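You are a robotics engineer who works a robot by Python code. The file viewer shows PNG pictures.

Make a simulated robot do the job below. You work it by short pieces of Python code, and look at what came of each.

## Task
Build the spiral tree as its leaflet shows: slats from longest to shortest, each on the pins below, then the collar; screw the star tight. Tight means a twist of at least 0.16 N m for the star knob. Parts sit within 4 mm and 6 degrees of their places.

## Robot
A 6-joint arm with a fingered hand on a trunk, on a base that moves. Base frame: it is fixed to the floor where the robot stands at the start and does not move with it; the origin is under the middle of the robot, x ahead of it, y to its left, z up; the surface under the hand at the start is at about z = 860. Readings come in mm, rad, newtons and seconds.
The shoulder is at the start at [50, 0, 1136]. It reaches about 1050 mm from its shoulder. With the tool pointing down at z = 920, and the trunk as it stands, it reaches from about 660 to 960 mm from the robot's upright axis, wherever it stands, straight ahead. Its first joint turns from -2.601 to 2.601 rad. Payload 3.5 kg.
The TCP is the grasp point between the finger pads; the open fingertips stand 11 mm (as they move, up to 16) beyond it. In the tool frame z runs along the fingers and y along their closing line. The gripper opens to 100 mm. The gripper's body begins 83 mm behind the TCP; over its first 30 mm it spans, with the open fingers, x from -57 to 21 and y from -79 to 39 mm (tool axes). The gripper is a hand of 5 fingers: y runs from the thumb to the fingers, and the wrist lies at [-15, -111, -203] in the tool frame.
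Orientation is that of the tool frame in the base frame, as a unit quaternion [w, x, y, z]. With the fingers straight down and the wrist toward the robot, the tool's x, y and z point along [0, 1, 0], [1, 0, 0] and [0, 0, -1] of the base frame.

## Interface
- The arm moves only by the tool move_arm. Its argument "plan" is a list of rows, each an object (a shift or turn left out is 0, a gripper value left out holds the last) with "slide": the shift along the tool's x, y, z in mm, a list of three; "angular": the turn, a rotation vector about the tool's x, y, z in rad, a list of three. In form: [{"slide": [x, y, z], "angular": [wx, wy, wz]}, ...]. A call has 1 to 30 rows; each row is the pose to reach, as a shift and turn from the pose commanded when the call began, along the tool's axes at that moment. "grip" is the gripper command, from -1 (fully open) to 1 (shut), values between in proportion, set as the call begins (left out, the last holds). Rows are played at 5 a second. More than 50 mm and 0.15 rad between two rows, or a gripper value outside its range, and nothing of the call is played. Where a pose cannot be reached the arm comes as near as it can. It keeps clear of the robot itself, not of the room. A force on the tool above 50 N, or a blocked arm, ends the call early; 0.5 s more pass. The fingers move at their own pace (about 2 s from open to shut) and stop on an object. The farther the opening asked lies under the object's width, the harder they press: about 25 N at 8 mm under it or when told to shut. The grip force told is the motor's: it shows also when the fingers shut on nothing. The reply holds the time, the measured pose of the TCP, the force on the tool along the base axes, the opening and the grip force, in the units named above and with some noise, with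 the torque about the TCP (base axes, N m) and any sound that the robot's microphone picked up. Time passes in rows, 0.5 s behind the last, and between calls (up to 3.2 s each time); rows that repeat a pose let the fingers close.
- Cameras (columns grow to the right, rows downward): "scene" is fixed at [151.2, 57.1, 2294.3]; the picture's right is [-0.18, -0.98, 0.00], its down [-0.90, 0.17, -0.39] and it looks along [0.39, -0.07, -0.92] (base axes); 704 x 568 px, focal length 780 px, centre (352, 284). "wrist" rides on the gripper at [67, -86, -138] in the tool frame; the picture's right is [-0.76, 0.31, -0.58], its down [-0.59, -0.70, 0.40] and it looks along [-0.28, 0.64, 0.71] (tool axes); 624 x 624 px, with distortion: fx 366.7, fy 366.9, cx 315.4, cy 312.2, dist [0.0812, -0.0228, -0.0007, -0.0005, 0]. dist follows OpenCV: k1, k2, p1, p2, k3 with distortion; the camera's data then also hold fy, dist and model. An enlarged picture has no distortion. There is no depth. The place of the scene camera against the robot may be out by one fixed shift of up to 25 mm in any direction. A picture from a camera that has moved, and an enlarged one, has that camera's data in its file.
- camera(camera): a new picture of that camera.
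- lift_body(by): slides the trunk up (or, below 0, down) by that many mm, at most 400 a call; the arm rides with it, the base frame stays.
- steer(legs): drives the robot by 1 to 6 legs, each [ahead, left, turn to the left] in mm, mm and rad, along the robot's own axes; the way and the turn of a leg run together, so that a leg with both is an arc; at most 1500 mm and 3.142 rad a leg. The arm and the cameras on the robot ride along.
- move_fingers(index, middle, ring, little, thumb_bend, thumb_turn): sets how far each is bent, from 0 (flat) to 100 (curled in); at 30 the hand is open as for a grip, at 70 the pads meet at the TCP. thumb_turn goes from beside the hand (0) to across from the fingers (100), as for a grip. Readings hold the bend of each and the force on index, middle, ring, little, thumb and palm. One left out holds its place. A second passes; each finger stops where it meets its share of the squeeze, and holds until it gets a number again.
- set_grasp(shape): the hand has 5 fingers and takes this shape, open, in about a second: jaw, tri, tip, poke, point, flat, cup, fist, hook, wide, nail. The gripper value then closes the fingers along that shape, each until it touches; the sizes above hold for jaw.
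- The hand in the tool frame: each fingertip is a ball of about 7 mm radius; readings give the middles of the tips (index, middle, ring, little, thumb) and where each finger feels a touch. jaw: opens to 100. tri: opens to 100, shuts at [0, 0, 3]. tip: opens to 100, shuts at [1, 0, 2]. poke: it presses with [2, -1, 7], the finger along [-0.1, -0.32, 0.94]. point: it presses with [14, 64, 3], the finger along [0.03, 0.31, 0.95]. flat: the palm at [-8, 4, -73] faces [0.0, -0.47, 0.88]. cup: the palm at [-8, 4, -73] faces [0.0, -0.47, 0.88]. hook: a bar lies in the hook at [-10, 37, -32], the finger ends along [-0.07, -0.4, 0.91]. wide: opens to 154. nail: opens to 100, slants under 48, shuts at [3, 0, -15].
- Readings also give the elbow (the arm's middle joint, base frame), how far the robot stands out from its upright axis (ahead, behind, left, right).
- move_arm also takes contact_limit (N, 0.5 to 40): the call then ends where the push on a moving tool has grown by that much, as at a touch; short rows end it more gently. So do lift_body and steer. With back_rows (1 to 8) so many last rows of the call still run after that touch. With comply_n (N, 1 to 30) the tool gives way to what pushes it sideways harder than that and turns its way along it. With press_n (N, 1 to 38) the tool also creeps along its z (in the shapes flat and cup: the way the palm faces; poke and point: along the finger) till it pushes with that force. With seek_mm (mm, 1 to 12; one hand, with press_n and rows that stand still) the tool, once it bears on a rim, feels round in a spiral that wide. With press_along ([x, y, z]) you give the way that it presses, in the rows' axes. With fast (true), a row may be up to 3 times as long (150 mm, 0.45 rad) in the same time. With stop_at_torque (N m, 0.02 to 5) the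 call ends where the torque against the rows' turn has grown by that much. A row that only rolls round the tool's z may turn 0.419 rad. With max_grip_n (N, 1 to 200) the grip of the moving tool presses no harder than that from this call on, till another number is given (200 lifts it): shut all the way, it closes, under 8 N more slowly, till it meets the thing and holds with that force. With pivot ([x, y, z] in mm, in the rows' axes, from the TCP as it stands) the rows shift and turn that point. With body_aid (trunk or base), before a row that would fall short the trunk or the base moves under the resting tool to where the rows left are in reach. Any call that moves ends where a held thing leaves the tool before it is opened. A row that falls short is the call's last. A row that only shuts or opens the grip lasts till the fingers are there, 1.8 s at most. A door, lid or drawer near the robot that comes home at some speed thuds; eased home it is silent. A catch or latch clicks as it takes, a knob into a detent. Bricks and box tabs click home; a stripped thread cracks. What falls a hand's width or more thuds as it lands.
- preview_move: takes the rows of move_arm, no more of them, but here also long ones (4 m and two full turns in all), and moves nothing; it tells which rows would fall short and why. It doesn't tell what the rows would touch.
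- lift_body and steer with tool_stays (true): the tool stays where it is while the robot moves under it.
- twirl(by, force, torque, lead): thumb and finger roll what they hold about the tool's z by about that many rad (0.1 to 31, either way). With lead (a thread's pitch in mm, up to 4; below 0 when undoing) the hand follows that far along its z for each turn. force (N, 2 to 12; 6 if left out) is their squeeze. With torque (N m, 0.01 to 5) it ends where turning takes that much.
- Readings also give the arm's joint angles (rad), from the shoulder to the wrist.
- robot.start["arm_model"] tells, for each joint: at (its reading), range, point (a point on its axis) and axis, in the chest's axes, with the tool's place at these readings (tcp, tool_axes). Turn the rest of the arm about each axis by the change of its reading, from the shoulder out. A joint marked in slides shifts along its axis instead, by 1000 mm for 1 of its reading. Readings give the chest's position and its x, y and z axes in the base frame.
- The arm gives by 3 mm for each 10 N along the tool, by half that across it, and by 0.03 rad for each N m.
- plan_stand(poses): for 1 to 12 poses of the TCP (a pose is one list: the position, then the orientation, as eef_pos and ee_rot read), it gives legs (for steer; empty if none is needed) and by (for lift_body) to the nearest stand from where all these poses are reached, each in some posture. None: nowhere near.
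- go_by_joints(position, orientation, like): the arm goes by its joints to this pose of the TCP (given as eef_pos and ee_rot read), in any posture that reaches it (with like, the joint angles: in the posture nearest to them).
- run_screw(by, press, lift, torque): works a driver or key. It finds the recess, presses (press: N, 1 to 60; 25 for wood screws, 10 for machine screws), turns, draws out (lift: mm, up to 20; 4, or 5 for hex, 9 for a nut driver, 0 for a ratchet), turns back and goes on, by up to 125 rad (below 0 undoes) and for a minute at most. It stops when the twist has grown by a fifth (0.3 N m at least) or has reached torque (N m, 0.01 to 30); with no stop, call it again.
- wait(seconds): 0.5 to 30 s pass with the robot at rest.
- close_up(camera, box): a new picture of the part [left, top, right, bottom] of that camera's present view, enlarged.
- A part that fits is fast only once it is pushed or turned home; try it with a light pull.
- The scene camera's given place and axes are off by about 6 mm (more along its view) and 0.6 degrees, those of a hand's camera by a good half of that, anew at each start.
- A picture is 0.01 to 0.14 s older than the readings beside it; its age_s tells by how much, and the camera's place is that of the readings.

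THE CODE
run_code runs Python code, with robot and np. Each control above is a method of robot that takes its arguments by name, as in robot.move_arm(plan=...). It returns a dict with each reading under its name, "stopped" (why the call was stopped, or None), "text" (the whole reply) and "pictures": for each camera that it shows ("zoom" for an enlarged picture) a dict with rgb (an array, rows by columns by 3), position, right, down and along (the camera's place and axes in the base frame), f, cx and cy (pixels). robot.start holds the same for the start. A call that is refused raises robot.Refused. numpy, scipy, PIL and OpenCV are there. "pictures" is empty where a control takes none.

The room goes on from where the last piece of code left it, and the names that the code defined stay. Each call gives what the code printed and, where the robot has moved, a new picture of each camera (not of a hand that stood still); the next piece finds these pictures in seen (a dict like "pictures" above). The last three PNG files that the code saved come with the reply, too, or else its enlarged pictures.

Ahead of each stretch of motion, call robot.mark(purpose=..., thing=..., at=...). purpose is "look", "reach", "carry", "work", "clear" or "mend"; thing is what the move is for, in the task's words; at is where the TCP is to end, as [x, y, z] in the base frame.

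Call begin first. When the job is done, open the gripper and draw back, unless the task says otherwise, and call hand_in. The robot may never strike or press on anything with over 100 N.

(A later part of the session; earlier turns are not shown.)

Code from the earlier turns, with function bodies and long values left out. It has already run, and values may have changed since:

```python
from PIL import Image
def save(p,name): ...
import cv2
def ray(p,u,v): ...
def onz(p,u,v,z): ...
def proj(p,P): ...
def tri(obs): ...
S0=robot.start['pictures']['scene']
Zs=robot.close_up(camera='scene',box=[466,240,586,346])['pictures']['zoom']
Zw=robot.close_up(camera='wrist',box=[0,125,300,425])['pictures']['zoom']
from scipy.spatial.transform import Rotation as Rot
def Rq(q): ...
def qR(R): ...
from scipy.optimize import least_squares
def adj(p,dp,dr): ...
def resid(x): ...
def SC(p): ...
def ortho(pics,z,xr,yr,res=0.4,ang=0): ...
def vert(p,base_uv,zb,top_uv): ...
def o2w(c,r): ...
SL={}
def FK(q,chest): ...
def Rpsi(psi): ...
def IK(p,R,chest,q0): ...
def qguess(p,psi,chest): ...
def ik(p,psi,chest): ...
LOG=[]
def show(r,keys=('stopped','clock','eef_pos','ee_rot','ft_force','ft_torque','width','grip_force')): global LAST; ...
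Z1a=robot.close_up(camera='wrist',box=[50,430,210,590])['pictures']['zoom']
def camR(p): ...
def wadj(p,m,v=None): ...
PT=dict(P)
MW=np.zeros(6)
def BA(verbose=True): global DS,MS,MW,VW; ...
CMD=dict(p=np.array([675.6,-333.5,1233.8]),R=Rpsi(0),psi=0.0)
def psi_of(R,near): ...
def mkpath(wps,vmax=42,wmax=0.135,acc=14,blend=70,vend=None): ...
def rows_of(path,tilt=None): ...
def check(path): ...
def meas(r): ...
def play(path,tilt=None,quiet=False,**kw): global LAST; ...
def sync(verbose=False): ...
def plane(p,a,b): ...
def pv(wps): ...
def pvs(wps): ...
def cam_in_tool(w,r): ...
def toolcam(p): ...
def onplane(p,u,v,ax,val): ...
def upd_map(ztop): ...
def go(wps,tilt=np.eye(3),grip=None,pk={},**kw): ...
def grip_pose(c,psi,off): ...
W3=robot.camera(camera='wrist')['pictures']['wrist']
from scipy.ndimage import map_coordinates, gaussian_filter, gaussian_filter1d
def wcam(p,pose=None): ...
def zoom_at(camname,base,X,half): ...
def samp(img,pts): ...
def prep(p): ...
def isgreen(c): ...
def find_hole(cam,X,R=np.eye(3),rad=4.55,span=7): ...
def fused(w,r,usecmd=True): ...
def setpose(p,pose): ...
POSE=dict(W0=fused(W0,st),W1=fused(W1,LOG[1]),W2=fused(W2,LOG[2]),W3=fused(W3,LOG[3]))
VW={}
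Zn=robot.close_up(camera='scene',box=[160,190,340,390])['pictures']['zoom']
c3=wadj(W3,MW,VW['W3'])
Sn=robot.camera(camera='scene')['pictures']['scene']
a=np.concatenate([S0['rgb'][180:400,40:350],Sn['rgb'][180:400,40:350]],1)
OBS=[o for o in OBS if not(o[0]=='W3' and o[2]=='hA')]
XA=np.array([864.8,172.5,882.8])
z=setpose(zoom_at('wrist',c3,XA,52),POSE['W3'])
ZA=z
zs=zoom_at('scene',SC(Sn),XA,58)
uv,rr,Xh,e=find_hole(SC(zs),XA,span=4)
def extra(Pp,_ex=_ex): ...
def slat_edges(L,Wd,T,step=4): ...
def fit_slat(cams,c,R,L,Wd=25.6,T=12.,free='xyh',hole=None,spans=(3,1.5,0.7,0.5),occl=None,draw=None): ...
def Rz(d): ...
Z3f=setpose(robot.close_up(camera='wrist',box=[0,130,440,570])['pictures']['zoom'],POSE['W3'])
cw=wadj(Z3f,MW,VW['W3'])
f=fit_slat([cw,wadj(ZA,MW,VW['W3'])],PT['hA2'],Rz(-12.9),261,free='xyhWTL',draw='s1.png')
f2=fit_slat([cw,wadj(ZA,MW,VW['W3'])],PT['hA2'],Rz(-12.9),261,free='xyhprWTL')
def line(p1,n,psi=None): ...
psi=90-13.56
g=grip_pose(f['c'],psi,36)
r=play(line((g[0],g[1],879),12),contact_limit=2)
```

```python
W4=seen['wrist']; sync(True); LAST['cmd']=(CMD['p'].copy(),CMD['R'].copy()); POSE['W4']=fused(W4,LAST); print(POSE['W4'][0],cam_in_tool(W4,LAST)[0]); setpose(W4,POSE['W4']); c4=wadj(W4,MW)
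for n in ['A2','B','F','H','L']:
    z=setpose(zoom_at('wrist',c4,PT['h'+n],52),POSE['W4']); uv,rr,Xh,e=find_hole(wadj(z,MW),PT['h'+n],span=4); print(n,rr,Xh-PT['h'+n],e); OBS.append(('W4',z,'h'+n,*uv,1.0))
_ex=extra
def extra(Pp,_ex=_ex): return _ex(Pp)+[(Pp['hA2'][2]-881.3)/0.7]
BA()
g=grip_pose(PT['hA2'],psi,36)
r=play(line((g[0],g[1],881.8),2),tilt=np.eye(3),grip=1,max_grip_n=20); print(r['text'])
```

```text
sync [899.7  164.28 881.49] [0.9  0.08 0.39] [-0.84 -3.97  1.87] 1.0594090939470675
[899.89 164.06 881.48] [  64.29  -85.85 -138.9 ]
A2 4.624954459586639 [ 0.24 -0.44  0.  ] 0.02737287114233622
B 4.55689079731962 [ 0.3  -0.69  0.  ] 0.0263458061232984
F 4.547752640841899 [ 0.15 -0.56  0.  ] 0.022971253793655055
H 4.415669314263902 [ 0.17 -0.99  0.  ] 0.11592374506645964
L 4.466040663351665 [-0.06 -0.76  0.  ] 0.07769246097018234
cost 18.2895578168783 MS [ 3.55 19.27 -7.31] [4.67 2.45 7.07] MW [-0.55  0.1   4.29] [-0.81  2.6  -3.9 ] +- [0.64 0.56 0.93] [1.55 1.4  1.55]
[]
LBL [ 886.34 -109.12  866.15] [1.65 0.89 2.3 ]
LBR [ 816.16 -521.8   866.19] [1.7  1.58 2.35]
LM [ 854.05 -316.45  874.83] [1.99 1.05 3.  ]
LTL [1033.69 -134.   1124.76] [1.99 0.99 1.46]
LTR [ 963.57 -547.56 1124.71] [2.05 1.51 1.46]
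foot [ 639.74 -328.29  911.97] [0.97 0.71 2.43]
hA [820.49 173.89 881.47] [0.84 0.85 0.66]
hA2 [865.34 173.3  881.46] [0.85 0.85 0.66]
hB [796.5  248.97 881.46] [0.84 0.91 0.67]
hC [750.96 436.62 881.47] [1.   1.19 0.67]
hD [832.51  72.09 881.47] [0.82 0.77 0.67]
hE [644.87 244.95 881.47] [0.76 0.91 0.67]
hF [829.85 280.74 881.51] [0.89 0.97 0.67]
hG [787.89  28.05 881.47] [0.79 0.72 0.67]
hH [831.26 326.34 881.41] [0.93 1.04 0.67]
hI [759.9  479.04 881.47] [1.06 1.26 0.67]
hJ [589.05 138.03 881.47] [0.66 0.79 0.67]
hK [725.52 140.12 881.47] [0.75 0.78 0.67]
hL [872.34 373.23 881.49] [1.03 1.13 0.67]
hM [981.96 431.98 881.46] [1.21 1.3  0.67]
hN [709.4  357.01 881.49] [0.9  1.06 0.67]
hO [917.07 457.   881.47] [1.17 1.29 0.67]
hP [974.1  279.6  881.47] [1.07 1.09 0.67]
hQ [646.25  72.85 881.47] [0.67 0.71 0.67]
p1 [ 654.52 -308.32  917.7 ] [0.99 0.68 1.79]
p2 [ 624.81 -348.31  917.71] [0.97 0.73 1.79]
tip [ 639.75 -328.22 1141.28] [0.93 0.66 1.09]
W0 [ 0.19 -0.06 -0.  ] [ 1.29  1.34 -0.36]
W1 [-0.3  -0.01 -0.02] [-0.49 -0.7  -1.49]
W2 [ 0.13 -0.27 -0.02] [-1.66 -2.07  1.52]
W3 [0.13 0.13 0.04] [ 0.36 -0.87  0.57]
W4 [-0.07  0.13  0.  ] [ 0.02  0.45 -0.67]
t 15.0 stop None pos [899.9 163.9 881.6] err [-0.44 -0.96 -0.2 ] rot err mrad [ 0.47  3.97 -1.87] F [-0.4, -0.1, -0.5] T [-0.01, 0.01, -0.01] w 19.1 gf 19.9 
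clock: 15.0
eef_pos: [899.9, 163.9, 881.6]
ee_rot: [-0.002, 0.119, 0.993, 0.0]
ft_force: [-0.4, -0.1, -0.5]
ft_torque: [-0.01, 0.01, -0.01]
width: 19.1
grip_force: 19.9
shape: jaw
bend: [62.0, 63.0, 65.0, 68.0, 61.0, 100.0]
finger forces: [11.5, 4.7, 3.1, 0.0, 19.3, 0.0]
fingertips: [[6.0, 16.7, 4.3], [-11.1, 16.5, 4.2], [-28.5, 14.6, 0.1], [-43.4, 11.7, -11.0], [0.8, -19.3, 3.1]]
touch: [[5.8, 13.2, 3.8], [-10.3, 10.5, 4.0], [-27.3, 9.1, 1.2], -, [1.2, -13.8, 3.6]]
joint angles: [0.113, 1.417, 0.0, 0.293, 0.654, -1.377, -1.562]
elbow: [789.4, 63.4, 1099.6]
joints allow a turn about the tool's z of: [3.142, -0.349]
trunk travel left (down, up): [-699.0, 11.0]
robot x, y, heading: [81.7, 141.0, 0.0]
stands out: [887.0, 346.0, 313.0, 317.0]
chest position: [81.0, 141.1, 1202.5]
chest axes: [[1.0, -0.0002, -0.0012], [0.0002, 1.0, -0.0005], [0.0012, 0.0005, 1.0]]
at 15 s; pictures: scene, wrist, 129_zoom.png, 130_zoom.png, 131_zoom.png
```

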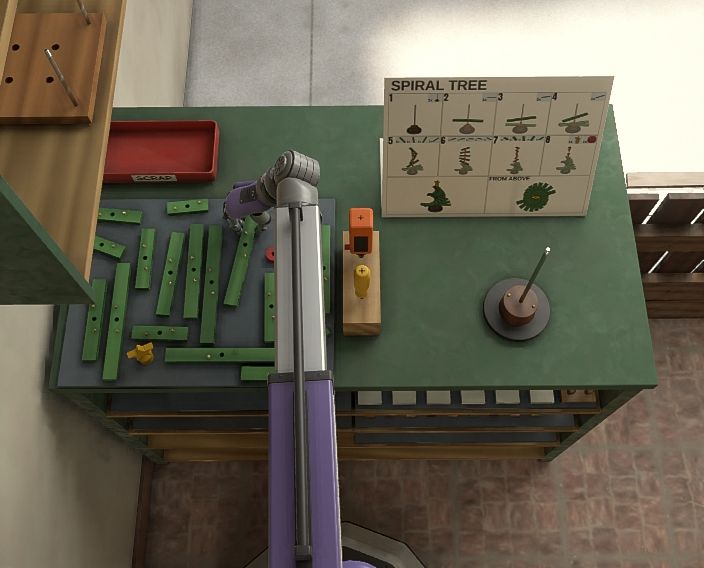

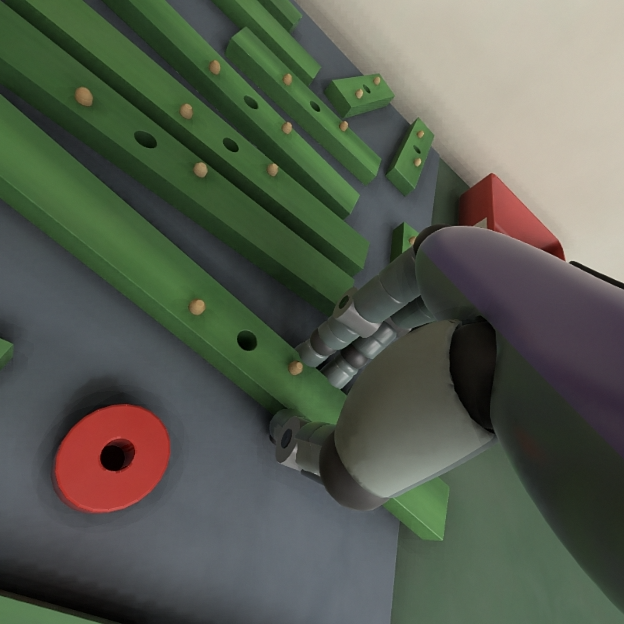

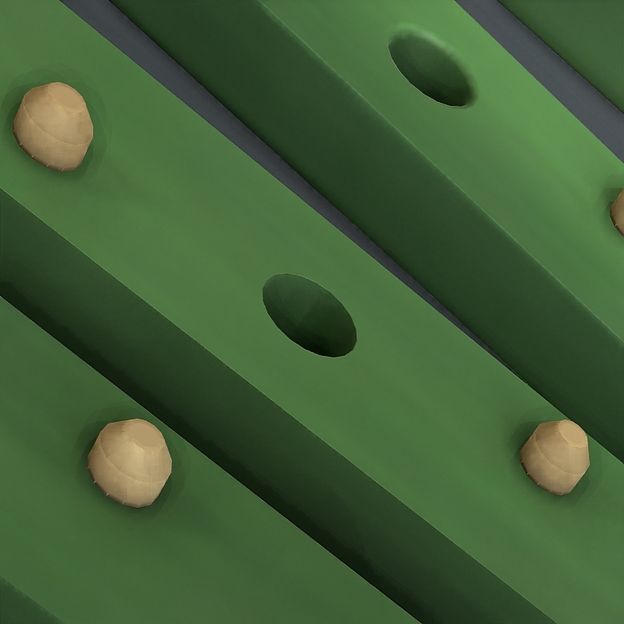

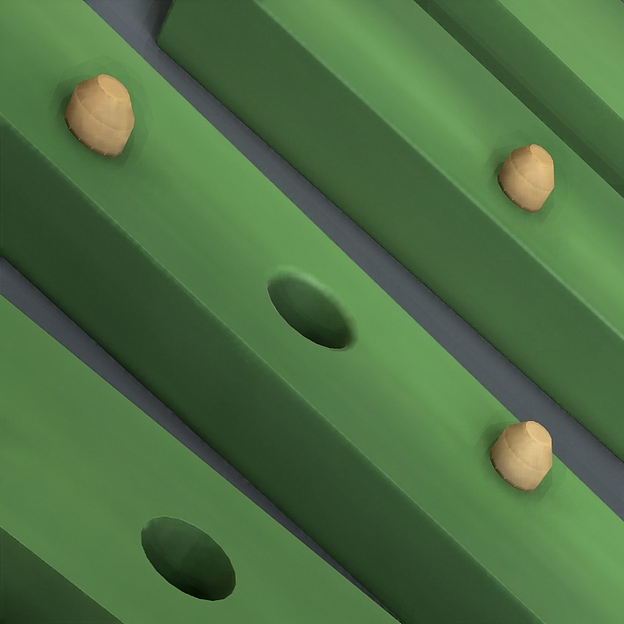

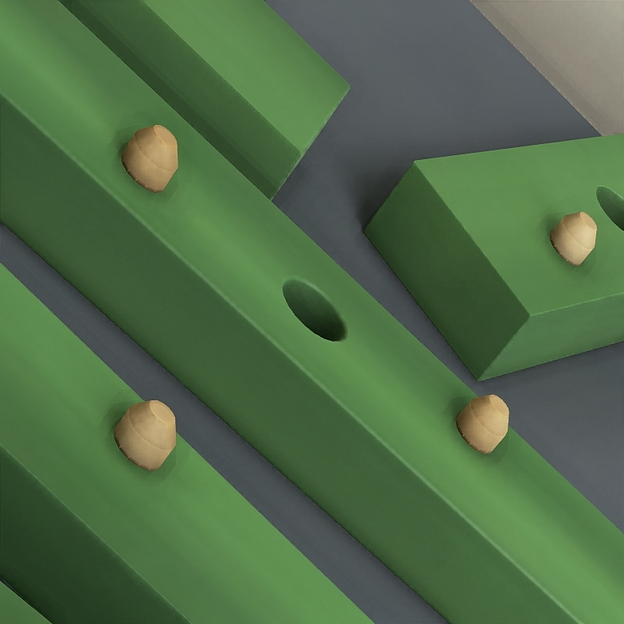

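```python
upd_map(881.4)
for n in SL: SL[n]['c']=PT['h'+n][:2].copy(); SL[n]['L']=262-12*'ABCDEFGHIJKLMNOPQ'.index(n)
SL['A']['c']=PT['hA2'][:2].copy()
RT=np.diag([1.,-1,-1])   # slat axes in the tool frame when square
def inhand(L,off=36,yaw=0,zt=0.3,draw='s1.png',free='xyzhpr',y0=0,R0=None):
    """pose of the held slat in the tool frame"""
    w=robot.camera(camera='wrist')['pictures']['wrist']; b=toolcam(w)
    X=np.array([off,y0,zt]); zh=toolcam(zoom_at('wrist',b,X,60))
    uv,rr,Xh,e=find_hole(zh,X,RT,span=8)
    zf=toolcam(robot.close_up(camera='wrist',box=[0,90,450,540])['pictures']['zoom'])
    best=None
    for y in ([yaw-3,yaw,yaw+3] if R0 is None else [0]):
        f=fit_slat([zf,zh],Xh,RT@Rz(y) if R0 is None else R0,L,26,12,free='hp',hole=[(zh,uv)],spans=(4,2,1))
        if best is None or sum(f['n'])-100*f['rms']>sum(best['n'])-100*best['rms']: best=f
    f=fit_slat([zf,zh],best['c'],best['R'],L,26,12,free=free,hole=[(zh,uv)],spans=(1.5,0.7,0.5),draw=draw)
    f['uv']=uv; f['zh']=zh; f['rr']=rr; f['w']=w
    f['eul']=Rot.from_matrix(RT.T@f['R']).as_euler('ZYX',degrees=True)
    print('in hand',f['c'],'yaw,pitch,roll',f['eul'],'n',f['n'],'rms %.2f'%f['rms'],'hole r %.2f e %.2f'%(rr,e),{k:float(v) for k,v in f['sd'].items()})
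    return f
H=inhand(262,yaw=-6)
```

```text
in hand [35.72  1.23  0.55] yaw,pitch,roll [-6.41  0.41  0.3 ] n [132, 33] rms 0.12 hole r 4.61 e 0.03 {'x': 0.08, 'y': 0.12, 'z': 0.21, 'h': 0.13, 'p': 0.19, 'r': 0.36}
at 15 s; pictures: s1.png
```

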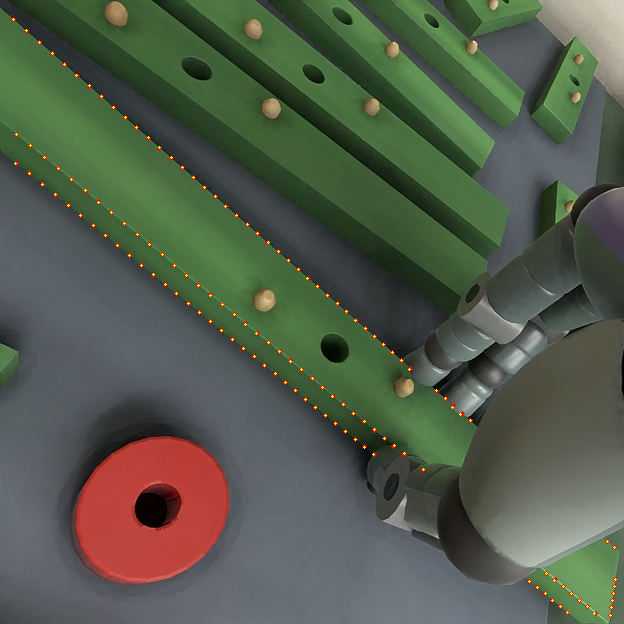

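```python
def pose_for(H,Xw,axis,near=None):
    """tool pose that puts the held slat level, hole top at Xw, axis at that heading"""
    R=Rz(axis)@H['R'].T; p=np.array(Xw,float)-R@H['c']; ps=psi_of(R,axis-90 if near is None else near)
    return p,ps,Rpsi(ps).T@R
TIP=PT['tip'].copy(); AX0=63.4
p,ps,tl=pose_for(H,TIP+[0,0,42],AX0); print(p,ps)
robot.mark(purpose='carry',thing='longest slat',at=[float(p[0]),float(p[1]),924])
c=CMD['p']
r=go([(c[0],c[1],940,CMD['psi']),(830,150,1175,45),(*p,ps)],pk=dict(blend=[40,150]))
H=inhand(262,R0=H['R'])
```

```text
[ 626.27 -361.32 1183.6 ] -20.19096864232723
t 20.8 stop None pos [ 628.2 -360.3 1183.4] err [ 1.93  1.02 -0.2 ] rot err mrad [-3.28 -2.29  1.42] F [-0.3, -0.2, 0.4] T [-0.05, -0.02, 0.01] w 14.4 gf 20.4 
in hand [34.48  0.13  3.73] yaw,pitch,roll [ 11.43 -28.02   1.64] n [37, 12] rms 0.07 hole r 4.88 e 0.07 {'x': 0.14, 'y': 0.35, 'z': 0.61, 'h': 1.75, 'p': 3.4, 'r': 1.89}
at 21 s; pictures: scene, wrist, s1.png
```

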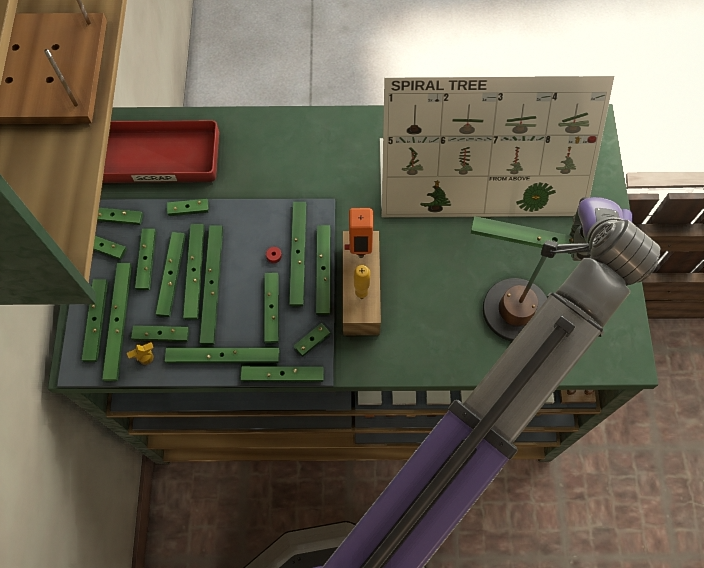

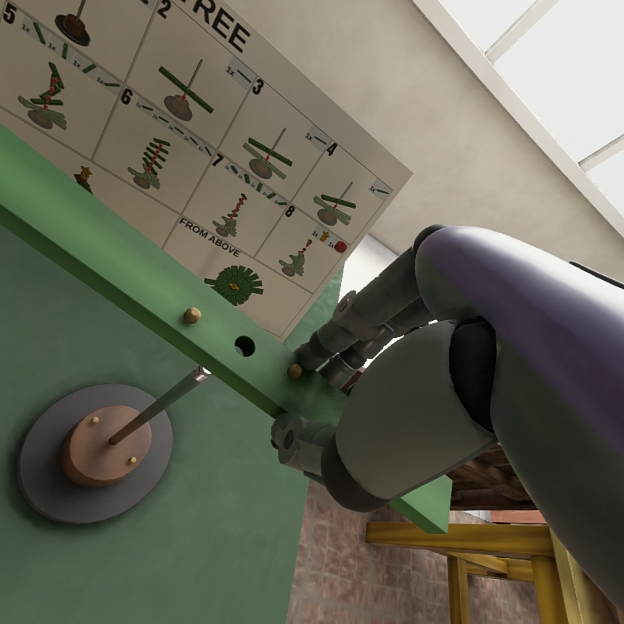

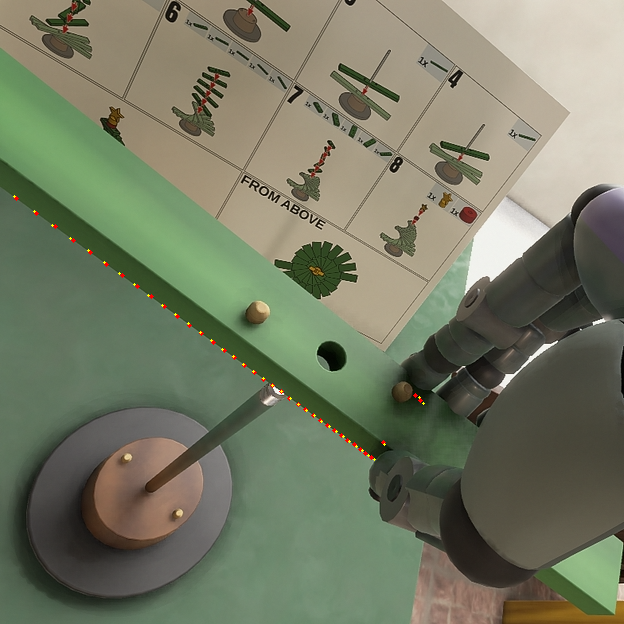

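```python
print(LAST['text'])
def isgreen(c):
    c=c**2; return (c[...,1]>1.10*c[...,0])&(c[...,1]>1.25*c[...,2])&(c[...,1]>20)
zs=robot.close_up(camera='scene',box=[460,190,620,310])['pictures']['zoom']; save(zs,'s2.png')
zz=robot.close_up(camera='wrist',box=[170,270,370,470])['pictures']['zoom']; save(zz,'s3.png')
H=inhand(262,yaw=-4)
```

```text
clock: 20.8
eef_pos: [628.2, -360.3, 1183.4]
ee_rot: [0.002, 0.82, 0.573, 0.0]
ft_force: [-0.3, -0.2, 0.4]
ft_torque: [-0.05, -0.02, 0.01]
width: 14.4
grip_force: 20.4
shape: jaw
bend: [63.0, 64.0, 65.0, 68.0, 61.0, 100.0]
finger forces: [13.1, 5.3, 3.1, 0.1, 21.4, 0.1]
fingertips: [[5.4, 14.3, 4.6], [-11.1, 15.3, 4.0], [-26.4, 13.4, -0.1], [-43.4, 11.7, -11.0], [0.1, -19.7, 2.7]]
touch: [[6.3, 10.9, 3.9], [-10.2, 9.4, 3.7], [-27.3, 9.5, 0.5], -, [-1.0, -15.7, 2.9]]
joint angles: [0.888, 1.861, 0.0, 0.161, 0.326, -1.297, -0.536]
elbow: [457.1, -262.9, 1356.7]
joints allow a turn about the tool's z of: [2.269, -0.524]
trunk travel left (down, up): [-699.0, 11.0]
robot x, y, heading: [81.7, 141.0, 0.0]
stands out: [595.0, 346.0, 313.0, 567.0]
chest position: [80.0, 140.4, 1204.2]
chest axes: [[1.0, -0.0002, -0.0004], [0.0002, 1.0, 0.0005], [0.0004, -0.0005, 1.0]]
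in hand [35.2  -1.57  0.72] yaw,pitch,roll [-3.67  1.05  1.47] n [122, 29] rms 0.14 hole r 4.88 e 0.07 {'x': 0.1, 'y': 0.15, 'z': 0.29, 'h': 0.34, 'p': 0.59, 'r': 0.48}
at 21 s; pictures: s2.png, s3.png, s1.png
```

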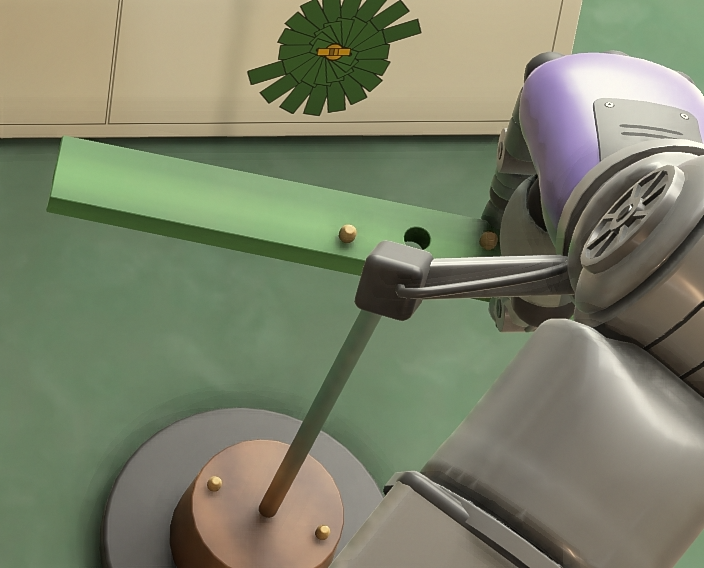

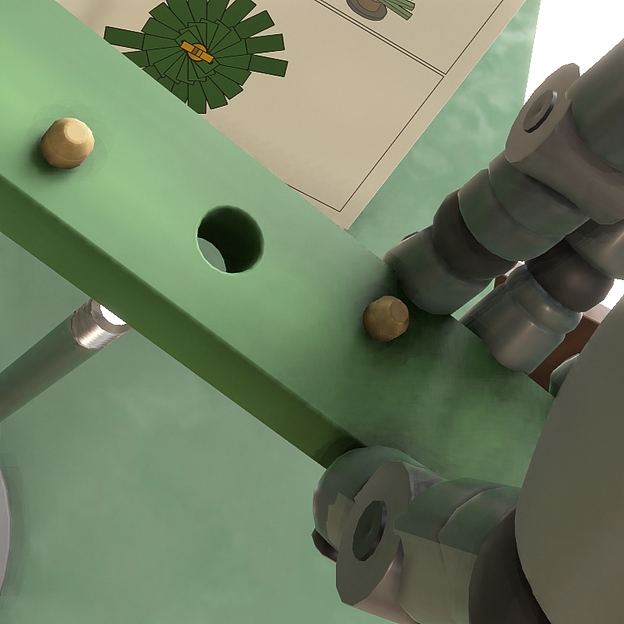

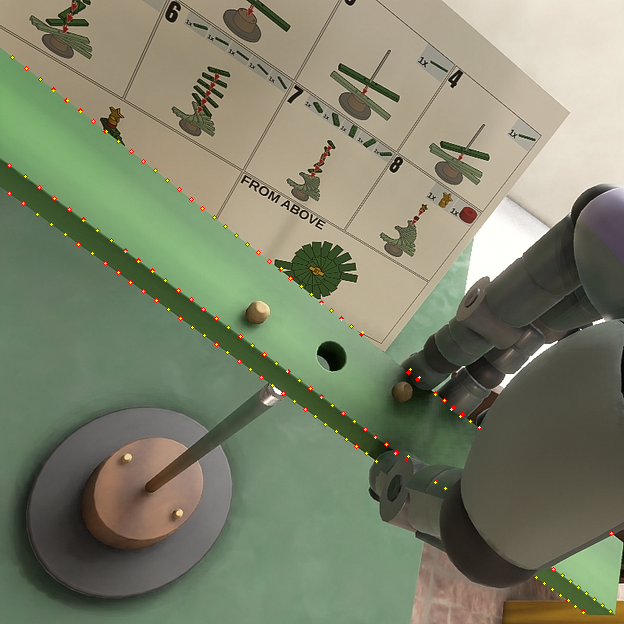

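```python
def rod_edges(cam,xy,zs,rad=4.0,sp=2.0):
    """silhouette points of the rod; returns for each z the two pixel points"""
    o=cam['position']; d=np.r_[xy-o[:2],0]; d/=np.linalg.norm(d); s=np.array([-d[1],d[0],0]); img=prep(cam); out=[]
    h,w=cam['rgb'].shape[:2]
    for z in zs:
        X=np.r_[xy,z]; row=[]
        for sg in(1,-1):
            t=np.linspace(rad-sp,rad+sp,161); Pw=X+sg*t[:,None]*s
            pr=np.mean([samp(img,proj(cam,Pw+[0,0,k])) for k in(-1,-.5,0,.5,1)],0)
            gr=np.linalg.norm(gaussian_filter1d(pr,2,axis=0,order=1,mode='nearest'),axis=1); k=int(np.argmax(gr[4:-4]))+4; row+=[sg*t[k],gr[k]]
        uv=proj(cam,X)
        if 5<uv[0]<w-5 and 5<uv[1]<h-5: out.append([z,(row[0]+row[2])/2,row[0]-row[2],min(row[1],row[3])*100])
    return np.array(out),s
POSE['W5']=fused(H['w'],LAST); print(POSE['W5'][0]-CMD['p'],cam_in_tool(H['w'],LAST)[0])
c5=wadj(setpose(dict(H['w']),POSE['W5']),MW)
zr=setpose(zoom_at('wrist',c5,TIP-[0,0,25],52),POSE['W5']); save(zr,'s2.png')
print(rod_edges(wadj(zr,MW),TIP[:2],np.arange(1080,1140,5.)))
zb=setpose(zoom_at('wrist',c5,PT['foot'],52),POSE['W5']); 
im=zb['rgb'].copy()
for n in('p1','p2','foot'): uv=proj(wadj(zb,MW),PT[n]); print(n,uv); cv2.circle(im,tuple(np.round(uv).astype(int)),1,(255,0,0),-1)
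Image.fromarray(im).save('s1.png')
im=zr['rgb'].copy(); an=np.linspace(0,6.283,40)
for rad,dz in((3.1,0),(4,-1),(4,-7)):
  for uv in proj(wadj(zr,MW),TIP+np.stack([rad*np.cos(an),rad*np.sin(an),0*an+dz],1)): cv2.circle(im,tuple(np.round(uv).astype(int)),1,(255,0,0),-1)
Image.fromarray(im).save('s2.png')
p,R=POSE['W5']; cw_=p+R@H['c']; Rw=R@H['R']; print(cw_,Rot.from_matrix(Rw).as_euler('ZYX',degrees=True))
fs=fit_slat([SC(zs)],cw_,Rw,262,26,12,free='xyh',draw='s3.png'); print(fs['c'],fs['th'],fs['n'],fs['rms'])
```

```text
[1.31 0.45 0.4 ] [  66.    -85.7  -139.73]
(array([[1080.  ,    1.71,    7.93,   18.28],
       [1085.  ,    1.71,    7.93,   19.35],
       [1090.  ,    1.71,    7.93,   20.04],
       [1095.  ,    1.71,    7.93,   20.38],
       [1100.  ,    1.71,    7.93,   19.01],
       [1105.  ,    1.71,    7.93,   20.09],
       [1110.  ,    1.71,    7.93,   21.41],
       [1115.  ,    1.71,    7.93,   22.07],
       [1120.  ,    1.71,    7.93,   23.32],
       [1125.  ,    1.73,    7.95,   23.38],
       [1130.  ,    1.65,    7.7 ,   12.06],
       [1135.  ,    1.78,    7.85,    8.87]]), array([0.65, 0.76, 0.  ]))
p1 [203.49 187.28]
p2 [424.37 424.57]
foot [307.06 311.81]
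[ 638.22 -327.28 1183.22] [66.2   1.12  1.3 ]
[ 635.99 -328.71 1183.22] 66.23010886096267 [104] 0.14395775178020917
at 21 s; pictures: s1.png, s2.png, s3.png
```

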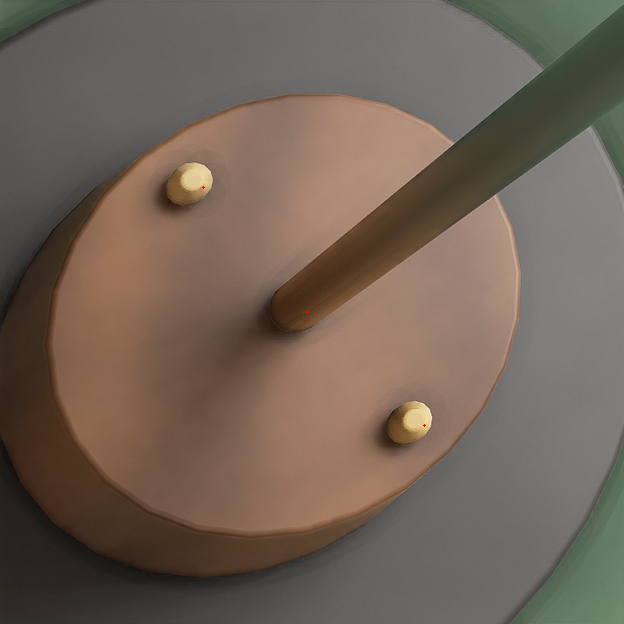

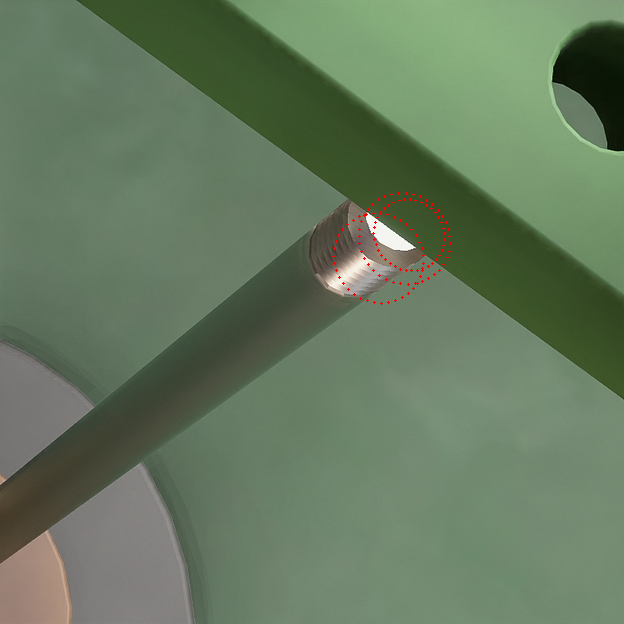

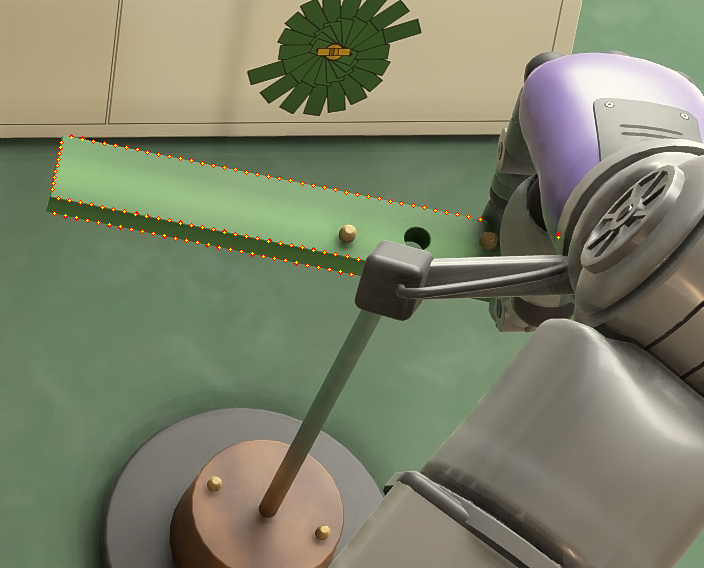

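```python
def find_tip(cam,X,rad=None,span=4,r0=3.0):
    """the flat top of the rod (bright on its chamfer)"""
    res=0.04; g=np.arange(-10,10,res); a,b=np.meshgrid(g,g)
    uv=proj(cam,(X+a[...,None]*[1,0,0]+b[...,None]*[0,1,0]).reshape(-1,3)).reshape(a.shape+(2,)); I=samp(prep(cam),uv); im=I[...,2]; gm=isgreen(I)
    cs=np.arange(-span,span+.01,0.15); ca,cb=np.meshgrid(cs,cs); an=np.linspace(0,2*np.pi,36,endpoint=False)
    def ring(r): return map_coordinates(im,[(cb[...,None]+r*np.sin(an)-g[0])/res,(ca[...,None]+r*np.cos(an)-g[0])/res],order=1)
    sc=np.clip(ring(r0-0.3)-ring(r0+0.3),0,3).mean(-1); i,j=np.unravel_index(np.argmax(sc),sc.shape); c=np.array([cs[j],cs[i]]); rr=r0
    for sp in(0.5,0.35):
        an=np.linspace(0,2*np.pi,90,endpoint=False); t=np.arange(-sp,sp,0.02)+rr
        q=c+t[None,:,None]*np.stack([np.cos(an),np.sin(an)],1)[:,None,:]; ij=[(q[...,1]-g[0])/res,(q[...,0]-g[0])/res]
        gr=-gaussian_filter1d(map_coordinates(im,ij,order=1),2,axis=1,order=1,mode='nearest'); k=np.argmax(gr,1); pts=q[np.arange(90),k]
        ok=(gr.max(1)>0.05)&~map_coordinates(gm.astype(float),ij,order=0).any(1)
        s=least_squares(lambda x:np.r_[np.linalg.norm(pts[ok]-x[:2],axis=1)-x[2],(x[2]-rad)*5 if rad else 0],np.r_[c,rr],loss='cauchy',f_scale=0.06); c,rr=s.x[:2],s.x[2]
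    Xh=X+np.r_[c,0]; return proj(cam,Xh),rr,Xh,np.median(np.abs(s.fun)),int(ok.sum())
print(find_tip(wadj(Z1a,MW,VW['W1']),TIP))
print(find_tip(wadj(Zw,MW,VW['W0']),TIP))
print(find_tip(SC(Zs),TIP))
print(find_tip(wadj(zr,MW),TIP)); t5=find_tip(wadj(zr,MW),TIP,rad=3.0); print(t5)
```

```text
(array([523.64, 192.45]), np.float64(2.989591828565713), array([ 639.75, -328.1 , 1141.28]), np.float64(0.015324070923680377), 90)
(array([131.58,  42.45]), np.float64(3.1690697249134536), array([ 640.65, -328.28, 1141.28]), np.float64(0.03557177393553945), 45)
(array([470.81,  49.49]), np.float64(3.0754196843985206), array([ 639.56, -328.14, 1141.28]), np.float64(0.034253647711611546), 90)
(array([365.68, 244.75]), np.float64(3.1137860859550672), array([ 637.97, -324.72, 1141.28]), np.float64(0.05712141602571075), 30)
(array([365.13, 246.21]), np.float64(3.0092903266703503), array([ 637.84, -324.7 , 1141.28]), np.float64(0.0829137217799154), 30)
at 21 s; pictures: none, as the robot has not moved
```

```python
cz=wadj(zr,MW); X0=onz(cz,399,216,TIP[2]); print(X0-TIP)
t5=find_tip(cz,X0,rad=3.0,span=0.6); print(t5)
im=zr['rgb'].copy()
for uv in proj(cz,t5[2]+np.stack([3*np.cos(an),3*np.sin(an),0*an],1)): cv2.circle(im,tuple(np.round(uv).astype(int)),0,(255,0,0),-1)
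Image.fromarray(cv2.resize(im[150:350,280:480],None,fx=3,fy=3,interpolation=cv2.INTER_CUBIC)).save('s1.png')
cb=wadj(zb,MW); print(onz(cb,191,180,PT['p1'][2])-PT['p1'],onz(cb,414,420,PT['p1'][2])-PT['p2'])
```

```text
[1.38 1.16 0.  ]
(array([400.24, 215.54]), np.float64(3.0006252440314625), array([ 641.2 , -327.16, 1141.28]), np.float64(0.012096144761947425), 29)
[0.77 1.97 0.  ] [ 0.48  1.66 -0.01]
at 21 s; pictures: s1.png
```

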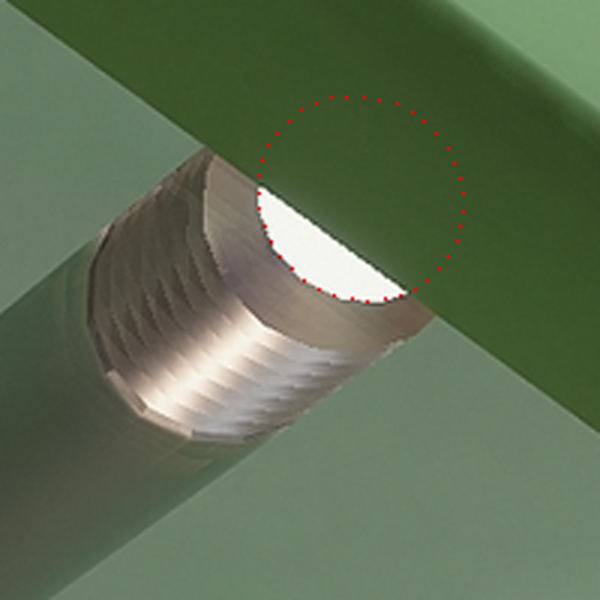

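```python
BIAS=Rot.from_euler('ZYX',[0,0.3,0.2],degrees=True).as_matrix()
def place_pose(H,ztop,axis,dxy=(0,0)):
    Hh=dict(c=H['c'],R=H['R']@BIAS.T); return pose_for(Hh,np.r_[TIP[:2]+dxy,ztop],axis,CMD['psi'])
dxy=np.array([0.25,0.7])
p,ps,tl=place_pose(H,TIP[2]+12+8,AX0,dxy); print(p,ps,Rot.from_matrix(tl).as_rotvec()*1000)
r=play(line(p,4,ps),tilt=tl)
zz=robot.close_up(camera='wrist',box=[170,270,370,470])['pictures']['zoom']; save(zz,'s1.png')
H2=inhand(262,R0=H['R'],y0=H['c'][1],draw=None)
path=np.array([[*(p-[0,0,d]),ps] for d in (3,5.5,7,8.5,10,12,15,19,24)])
r=play(path,contact_limit=2); print(r['text'])
zz=robot.close_up(camera='wrist',box=[170,270,370,470])['pictures']['zoom']; save(zz,'s2.png')
```

```text
[ 627.73 -360.56 1161.63] -22.921190489885966 [-22.94  11.56  -0.13]
t 22.0 stop None pos [ 627.8 -360.5 1162. ] err [0.07 0.06 0.37] rot err mrad [ 1.01 -3.77 -1.52] F [0.5, 1.5, -0.7] T [-0.04, 0.01, -0.04] w 14.4 gf 20.3 
in hand [35.17 -1.55  0.82] yaw,pitch,roll [-3.55  0.85  1.42] n [120, 30] rms 0.16 hole r 4.88 e 0.07 {'x': 0.09, 'y': 0.13, 'z': 0.26, 'h': 0.21, 'p': 0.35, 'r': 0.49}
t 24.2 stop None pos [ 627.5 -360.5 1136.7] err [-0.23  0.06 -0.93] rot err mrad [-1.74 -3.22 -3.22] F [2.2, -0.8, -0.1] T [0.01, 0.01, 0.01] w 14.1 gf 19.8 
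clock: 24.2
eef_pos: [627.5, -360.5, 1136.7]
ee_rot: [0.008, 0.834, 0.551, 0.012]
ft_force: [2.2, -0.8, -0.1]
ft_torque: [0.01, 0.01, 0.01]
width: 14.1
grip_force: 19.8
shape: jaw
bend: [63.0, 64.0, 65.0, 68.0, 60.0, 100.0]
finger forces: [14.1, 5.3, 2.1, 0.0, 20.6, 0.0]
fingertips: [[6.9, 14.9, 4.0], [-11.1, 15.3, 4.0], [-28.1, 13.7, 0.1], [-43.4, 11.7, -11.0], [0.1, -19.7, 2.7]]
touch: [[6.7, 10.8, 3.5], [-9.9, 10.3, 3.8], [-27.0, 9.0, 1.4], -, [0.4, -14.9, 3.2]]
joint angles: [0.887, 1.789, 0.0, 0.141, 0.326, -1.197, -0.506]
elbow: [449.7, -252.6, 1318.1]
joints allow a turn about the tool's z of: [2.269, -0.698]
trunk travel left (down, up): [-699.0, 11.0]
robot x, y, heading: [81.8, 141.0, 0.0]
stands out: [593.0, 346.0, 313.0, 566.0]
chest position: [80.0, 140.4, 1204.3]
chest axes: [[1.0, -0.0002, -0.0005], [0.0002, 1.0, 0.0006], [0.0005, -0.0006, 1.0]]
at 24 s; pictures: scene, wrist, s1.png, s2.png
```

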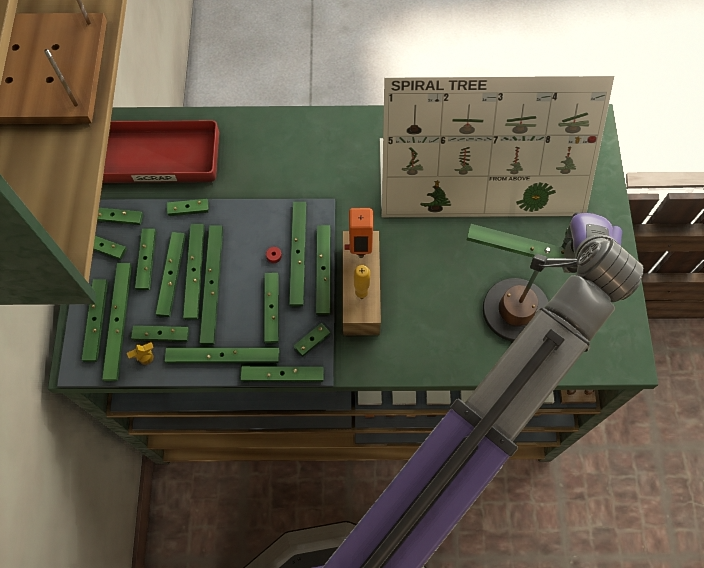

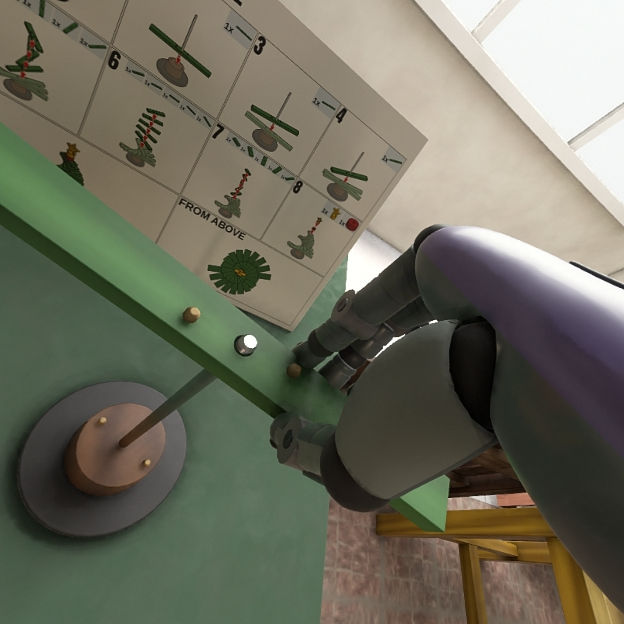

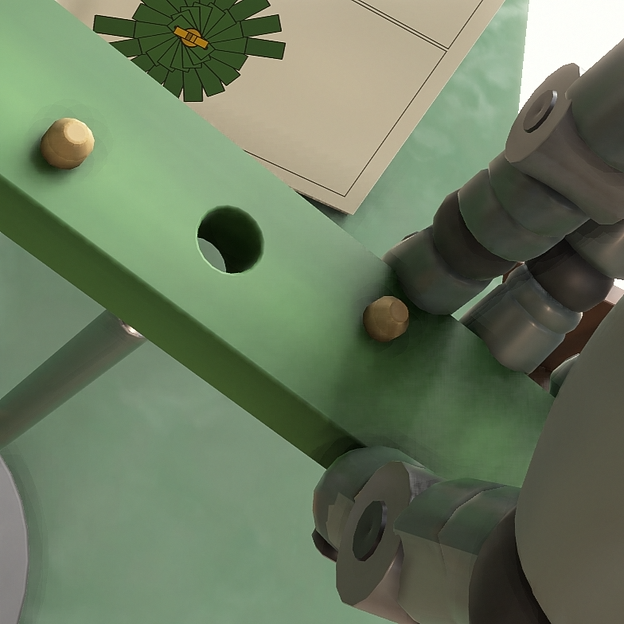

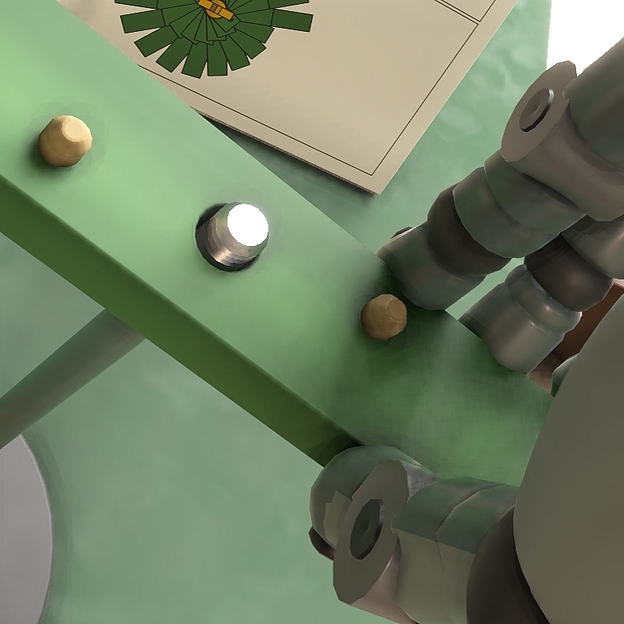

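```python
w=robot.camera(camera='wrist')['pictures']['wrist']
pose=(CMD['p'].copy(),CMD['R'].copy()); cb=wadj(setpose(dict(w),pose),MW)
zt=setpose(zoom_at('wrist',cb,TIP,52),pose); cz=wadj(zt,MW); t=find_tip(cz,TIP,rad=3.0,span=2.5); print(t,t[2]-TIP)
zf=wadj(setpose(robot.close_up(camera='wrist',box=[0,90,450,540])['pictures']['zoom'],pose),MW)
f=fit_slat([zf,cz],pose[0]+pose[1]@H2['c'],pose[1]@H2['R'],262,26,12,free='xyzhpr',spans=(1.5,.7,.5)); print(f['c']-t[2],Rot.from_matrix(f['R']).as_euler('ZYX',degrees=True),f['sd'])
print(rod_edges(cz,TIP[:2],np.arange(1080,1105,5.)))
zs=robot.close_up(camera='scene',box=[460,200,590,305])['pictures']['zoom']; save(zs,'s2.png'); save(zt,'s1.png')
ts=find_tip(SC(zs),TIP,rad=3,span=1); print(ts[2]-TIP)
fs=fit_slat([SC(zs)],f['c'],f['R'],262,26,12,free='xyh'); print(fs['c']-ts[2],fs['th'])
```

```text
(array([306.15, 301.93]), np.float64(2.99984525085688), array([ 640.61, -328.03, 1141.28]), np.float64(0.011400033899023887), 77) [0.86 0.19 0.  ]
[-0.47  1.44 -3.53] [63.83 -0.47  0.1 ] {'x': np.float64(0.4), 'y': np.float64(0.99), 'z': np.float64(0.29), 'h': np.float64(0.35), 'p': np.float64(0.58), 'r': np.float64(0.51)}
(array([[1085.  ,    1.17,    9.1 ,   11.1 ],
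       [1090.  ,    0.62,    7.95,   25.13],
       [1095.  ,    0.62,    7.95,   26.15],
       [1100.  ,    1.18,    9.05,    0.72]]), array([0.67, 0.74, 0.  ]))
[-0.24  0.13  0.  ]
[-0.82  0.32 -3.53] 63.647038105298
at 24 s; pictures: s2.png, s1.png
```

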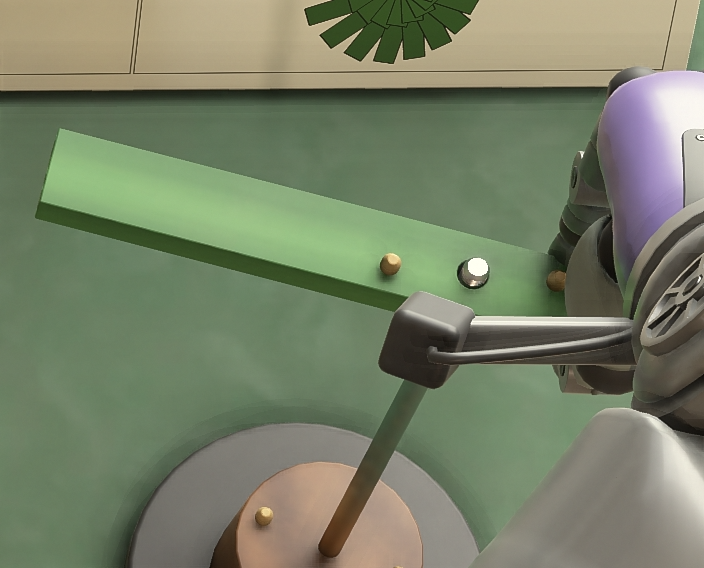

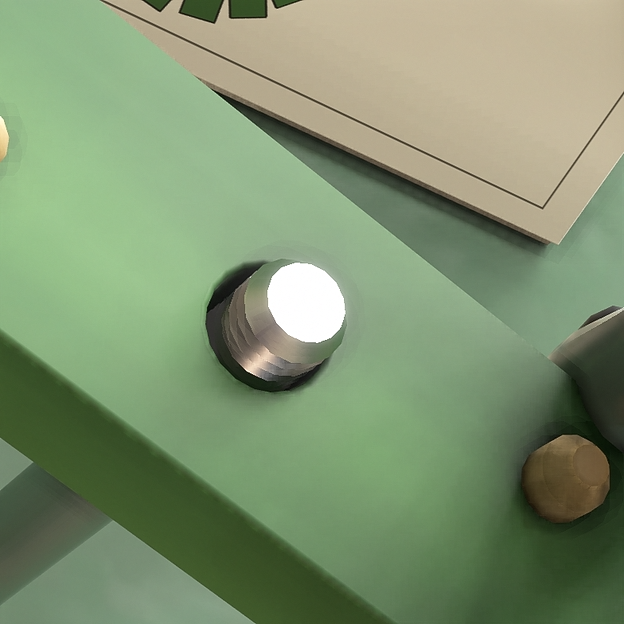

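```python
dxy=dxy+[0.5,-0.3]
p,ps,tl=place_pose(H,934,AX0-0.1,dxy); print(p)
a=CMD['p'].copy()
path=np.array([[p[0],p[1],z,ps] for z in np.r_[a[2]-4,np.linspace(a[2]-20,p[2],8)]])
r=play(path,contact_limit=4); print(r['text'])
zz=robot.close_up(camera='wrist',box=[150,250,370,470])['pictures']['zoom']; save(zz,'s1.png')
zs=robot.close_up(camera='scene',box=[440,250,570,355])['pictures']['zoom']; save(zs,'s2.png')
```

```text
[ 628.17 -360.84  934.35]
t 32.8 stop None pos [ 627.8 -360.   933.1] err [-0.37  0.84 -1.25] rot err mrad [-0.1  -2.1   0.21] F [0.4, 0.5, -0.2] T [-0.04, 0.03, 0.06] w 14.5 gf 19.6 
clock: 32.8
eef_pos: [627.8, -360.0, 933.1]
ee_rot: [0.007, 0.834, 0.552, 0.012]
ft_force: [0.4, 0.5, -0.2]
ft_torque: [-0.04, 0.03, 0.06]
width: 14.5
grip_force: 19.6
shape: jaw
bend: [63.0, 64.0, 66.0, 68.0, 60.0, 100.0]
finger forces: [12.1, 4.4, 2.5, 0.1, 19.1, 0.1]
fingertips: [[6.3, 15.1, 4.4], [-10.9, 13.4, 2.4], [-26.7, 13.0, -0.3], [-43.4, 11.7, -11.0], [0.4, -20.8, 3.0]]
touch: [[5.8, 10.5, 4.1], [-10.2, 9.4, 3.0], [-27.0, 8.0, 1.2], -, [-0.1, -16.1, 2.6]]
joint angles: [0.885, 1.456, 0.0, 0.131, 0.394, -0.887, -0.642]
elbow: [449.6, -252.2, 1145.0]
joints allow a turn about the tool's z of: [2.793, -2.094]
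trunk travel left (down, up): [-699.0, 11.0]
robot x, y, heading: [81.7, 141.0, 0.0]
stands out: [593.0, 346.0, 313.0, 566.0]
chest position: [79.9, 140.5, 1204.2]
chest axes: [[1.0, -0.0002, -0.0004], [0.0002, 1.0, 0.0005], [0.0004, -0.0005, 1.0]]
at 33 s; pictures: scene, wrist, s1.png, s2.png
```

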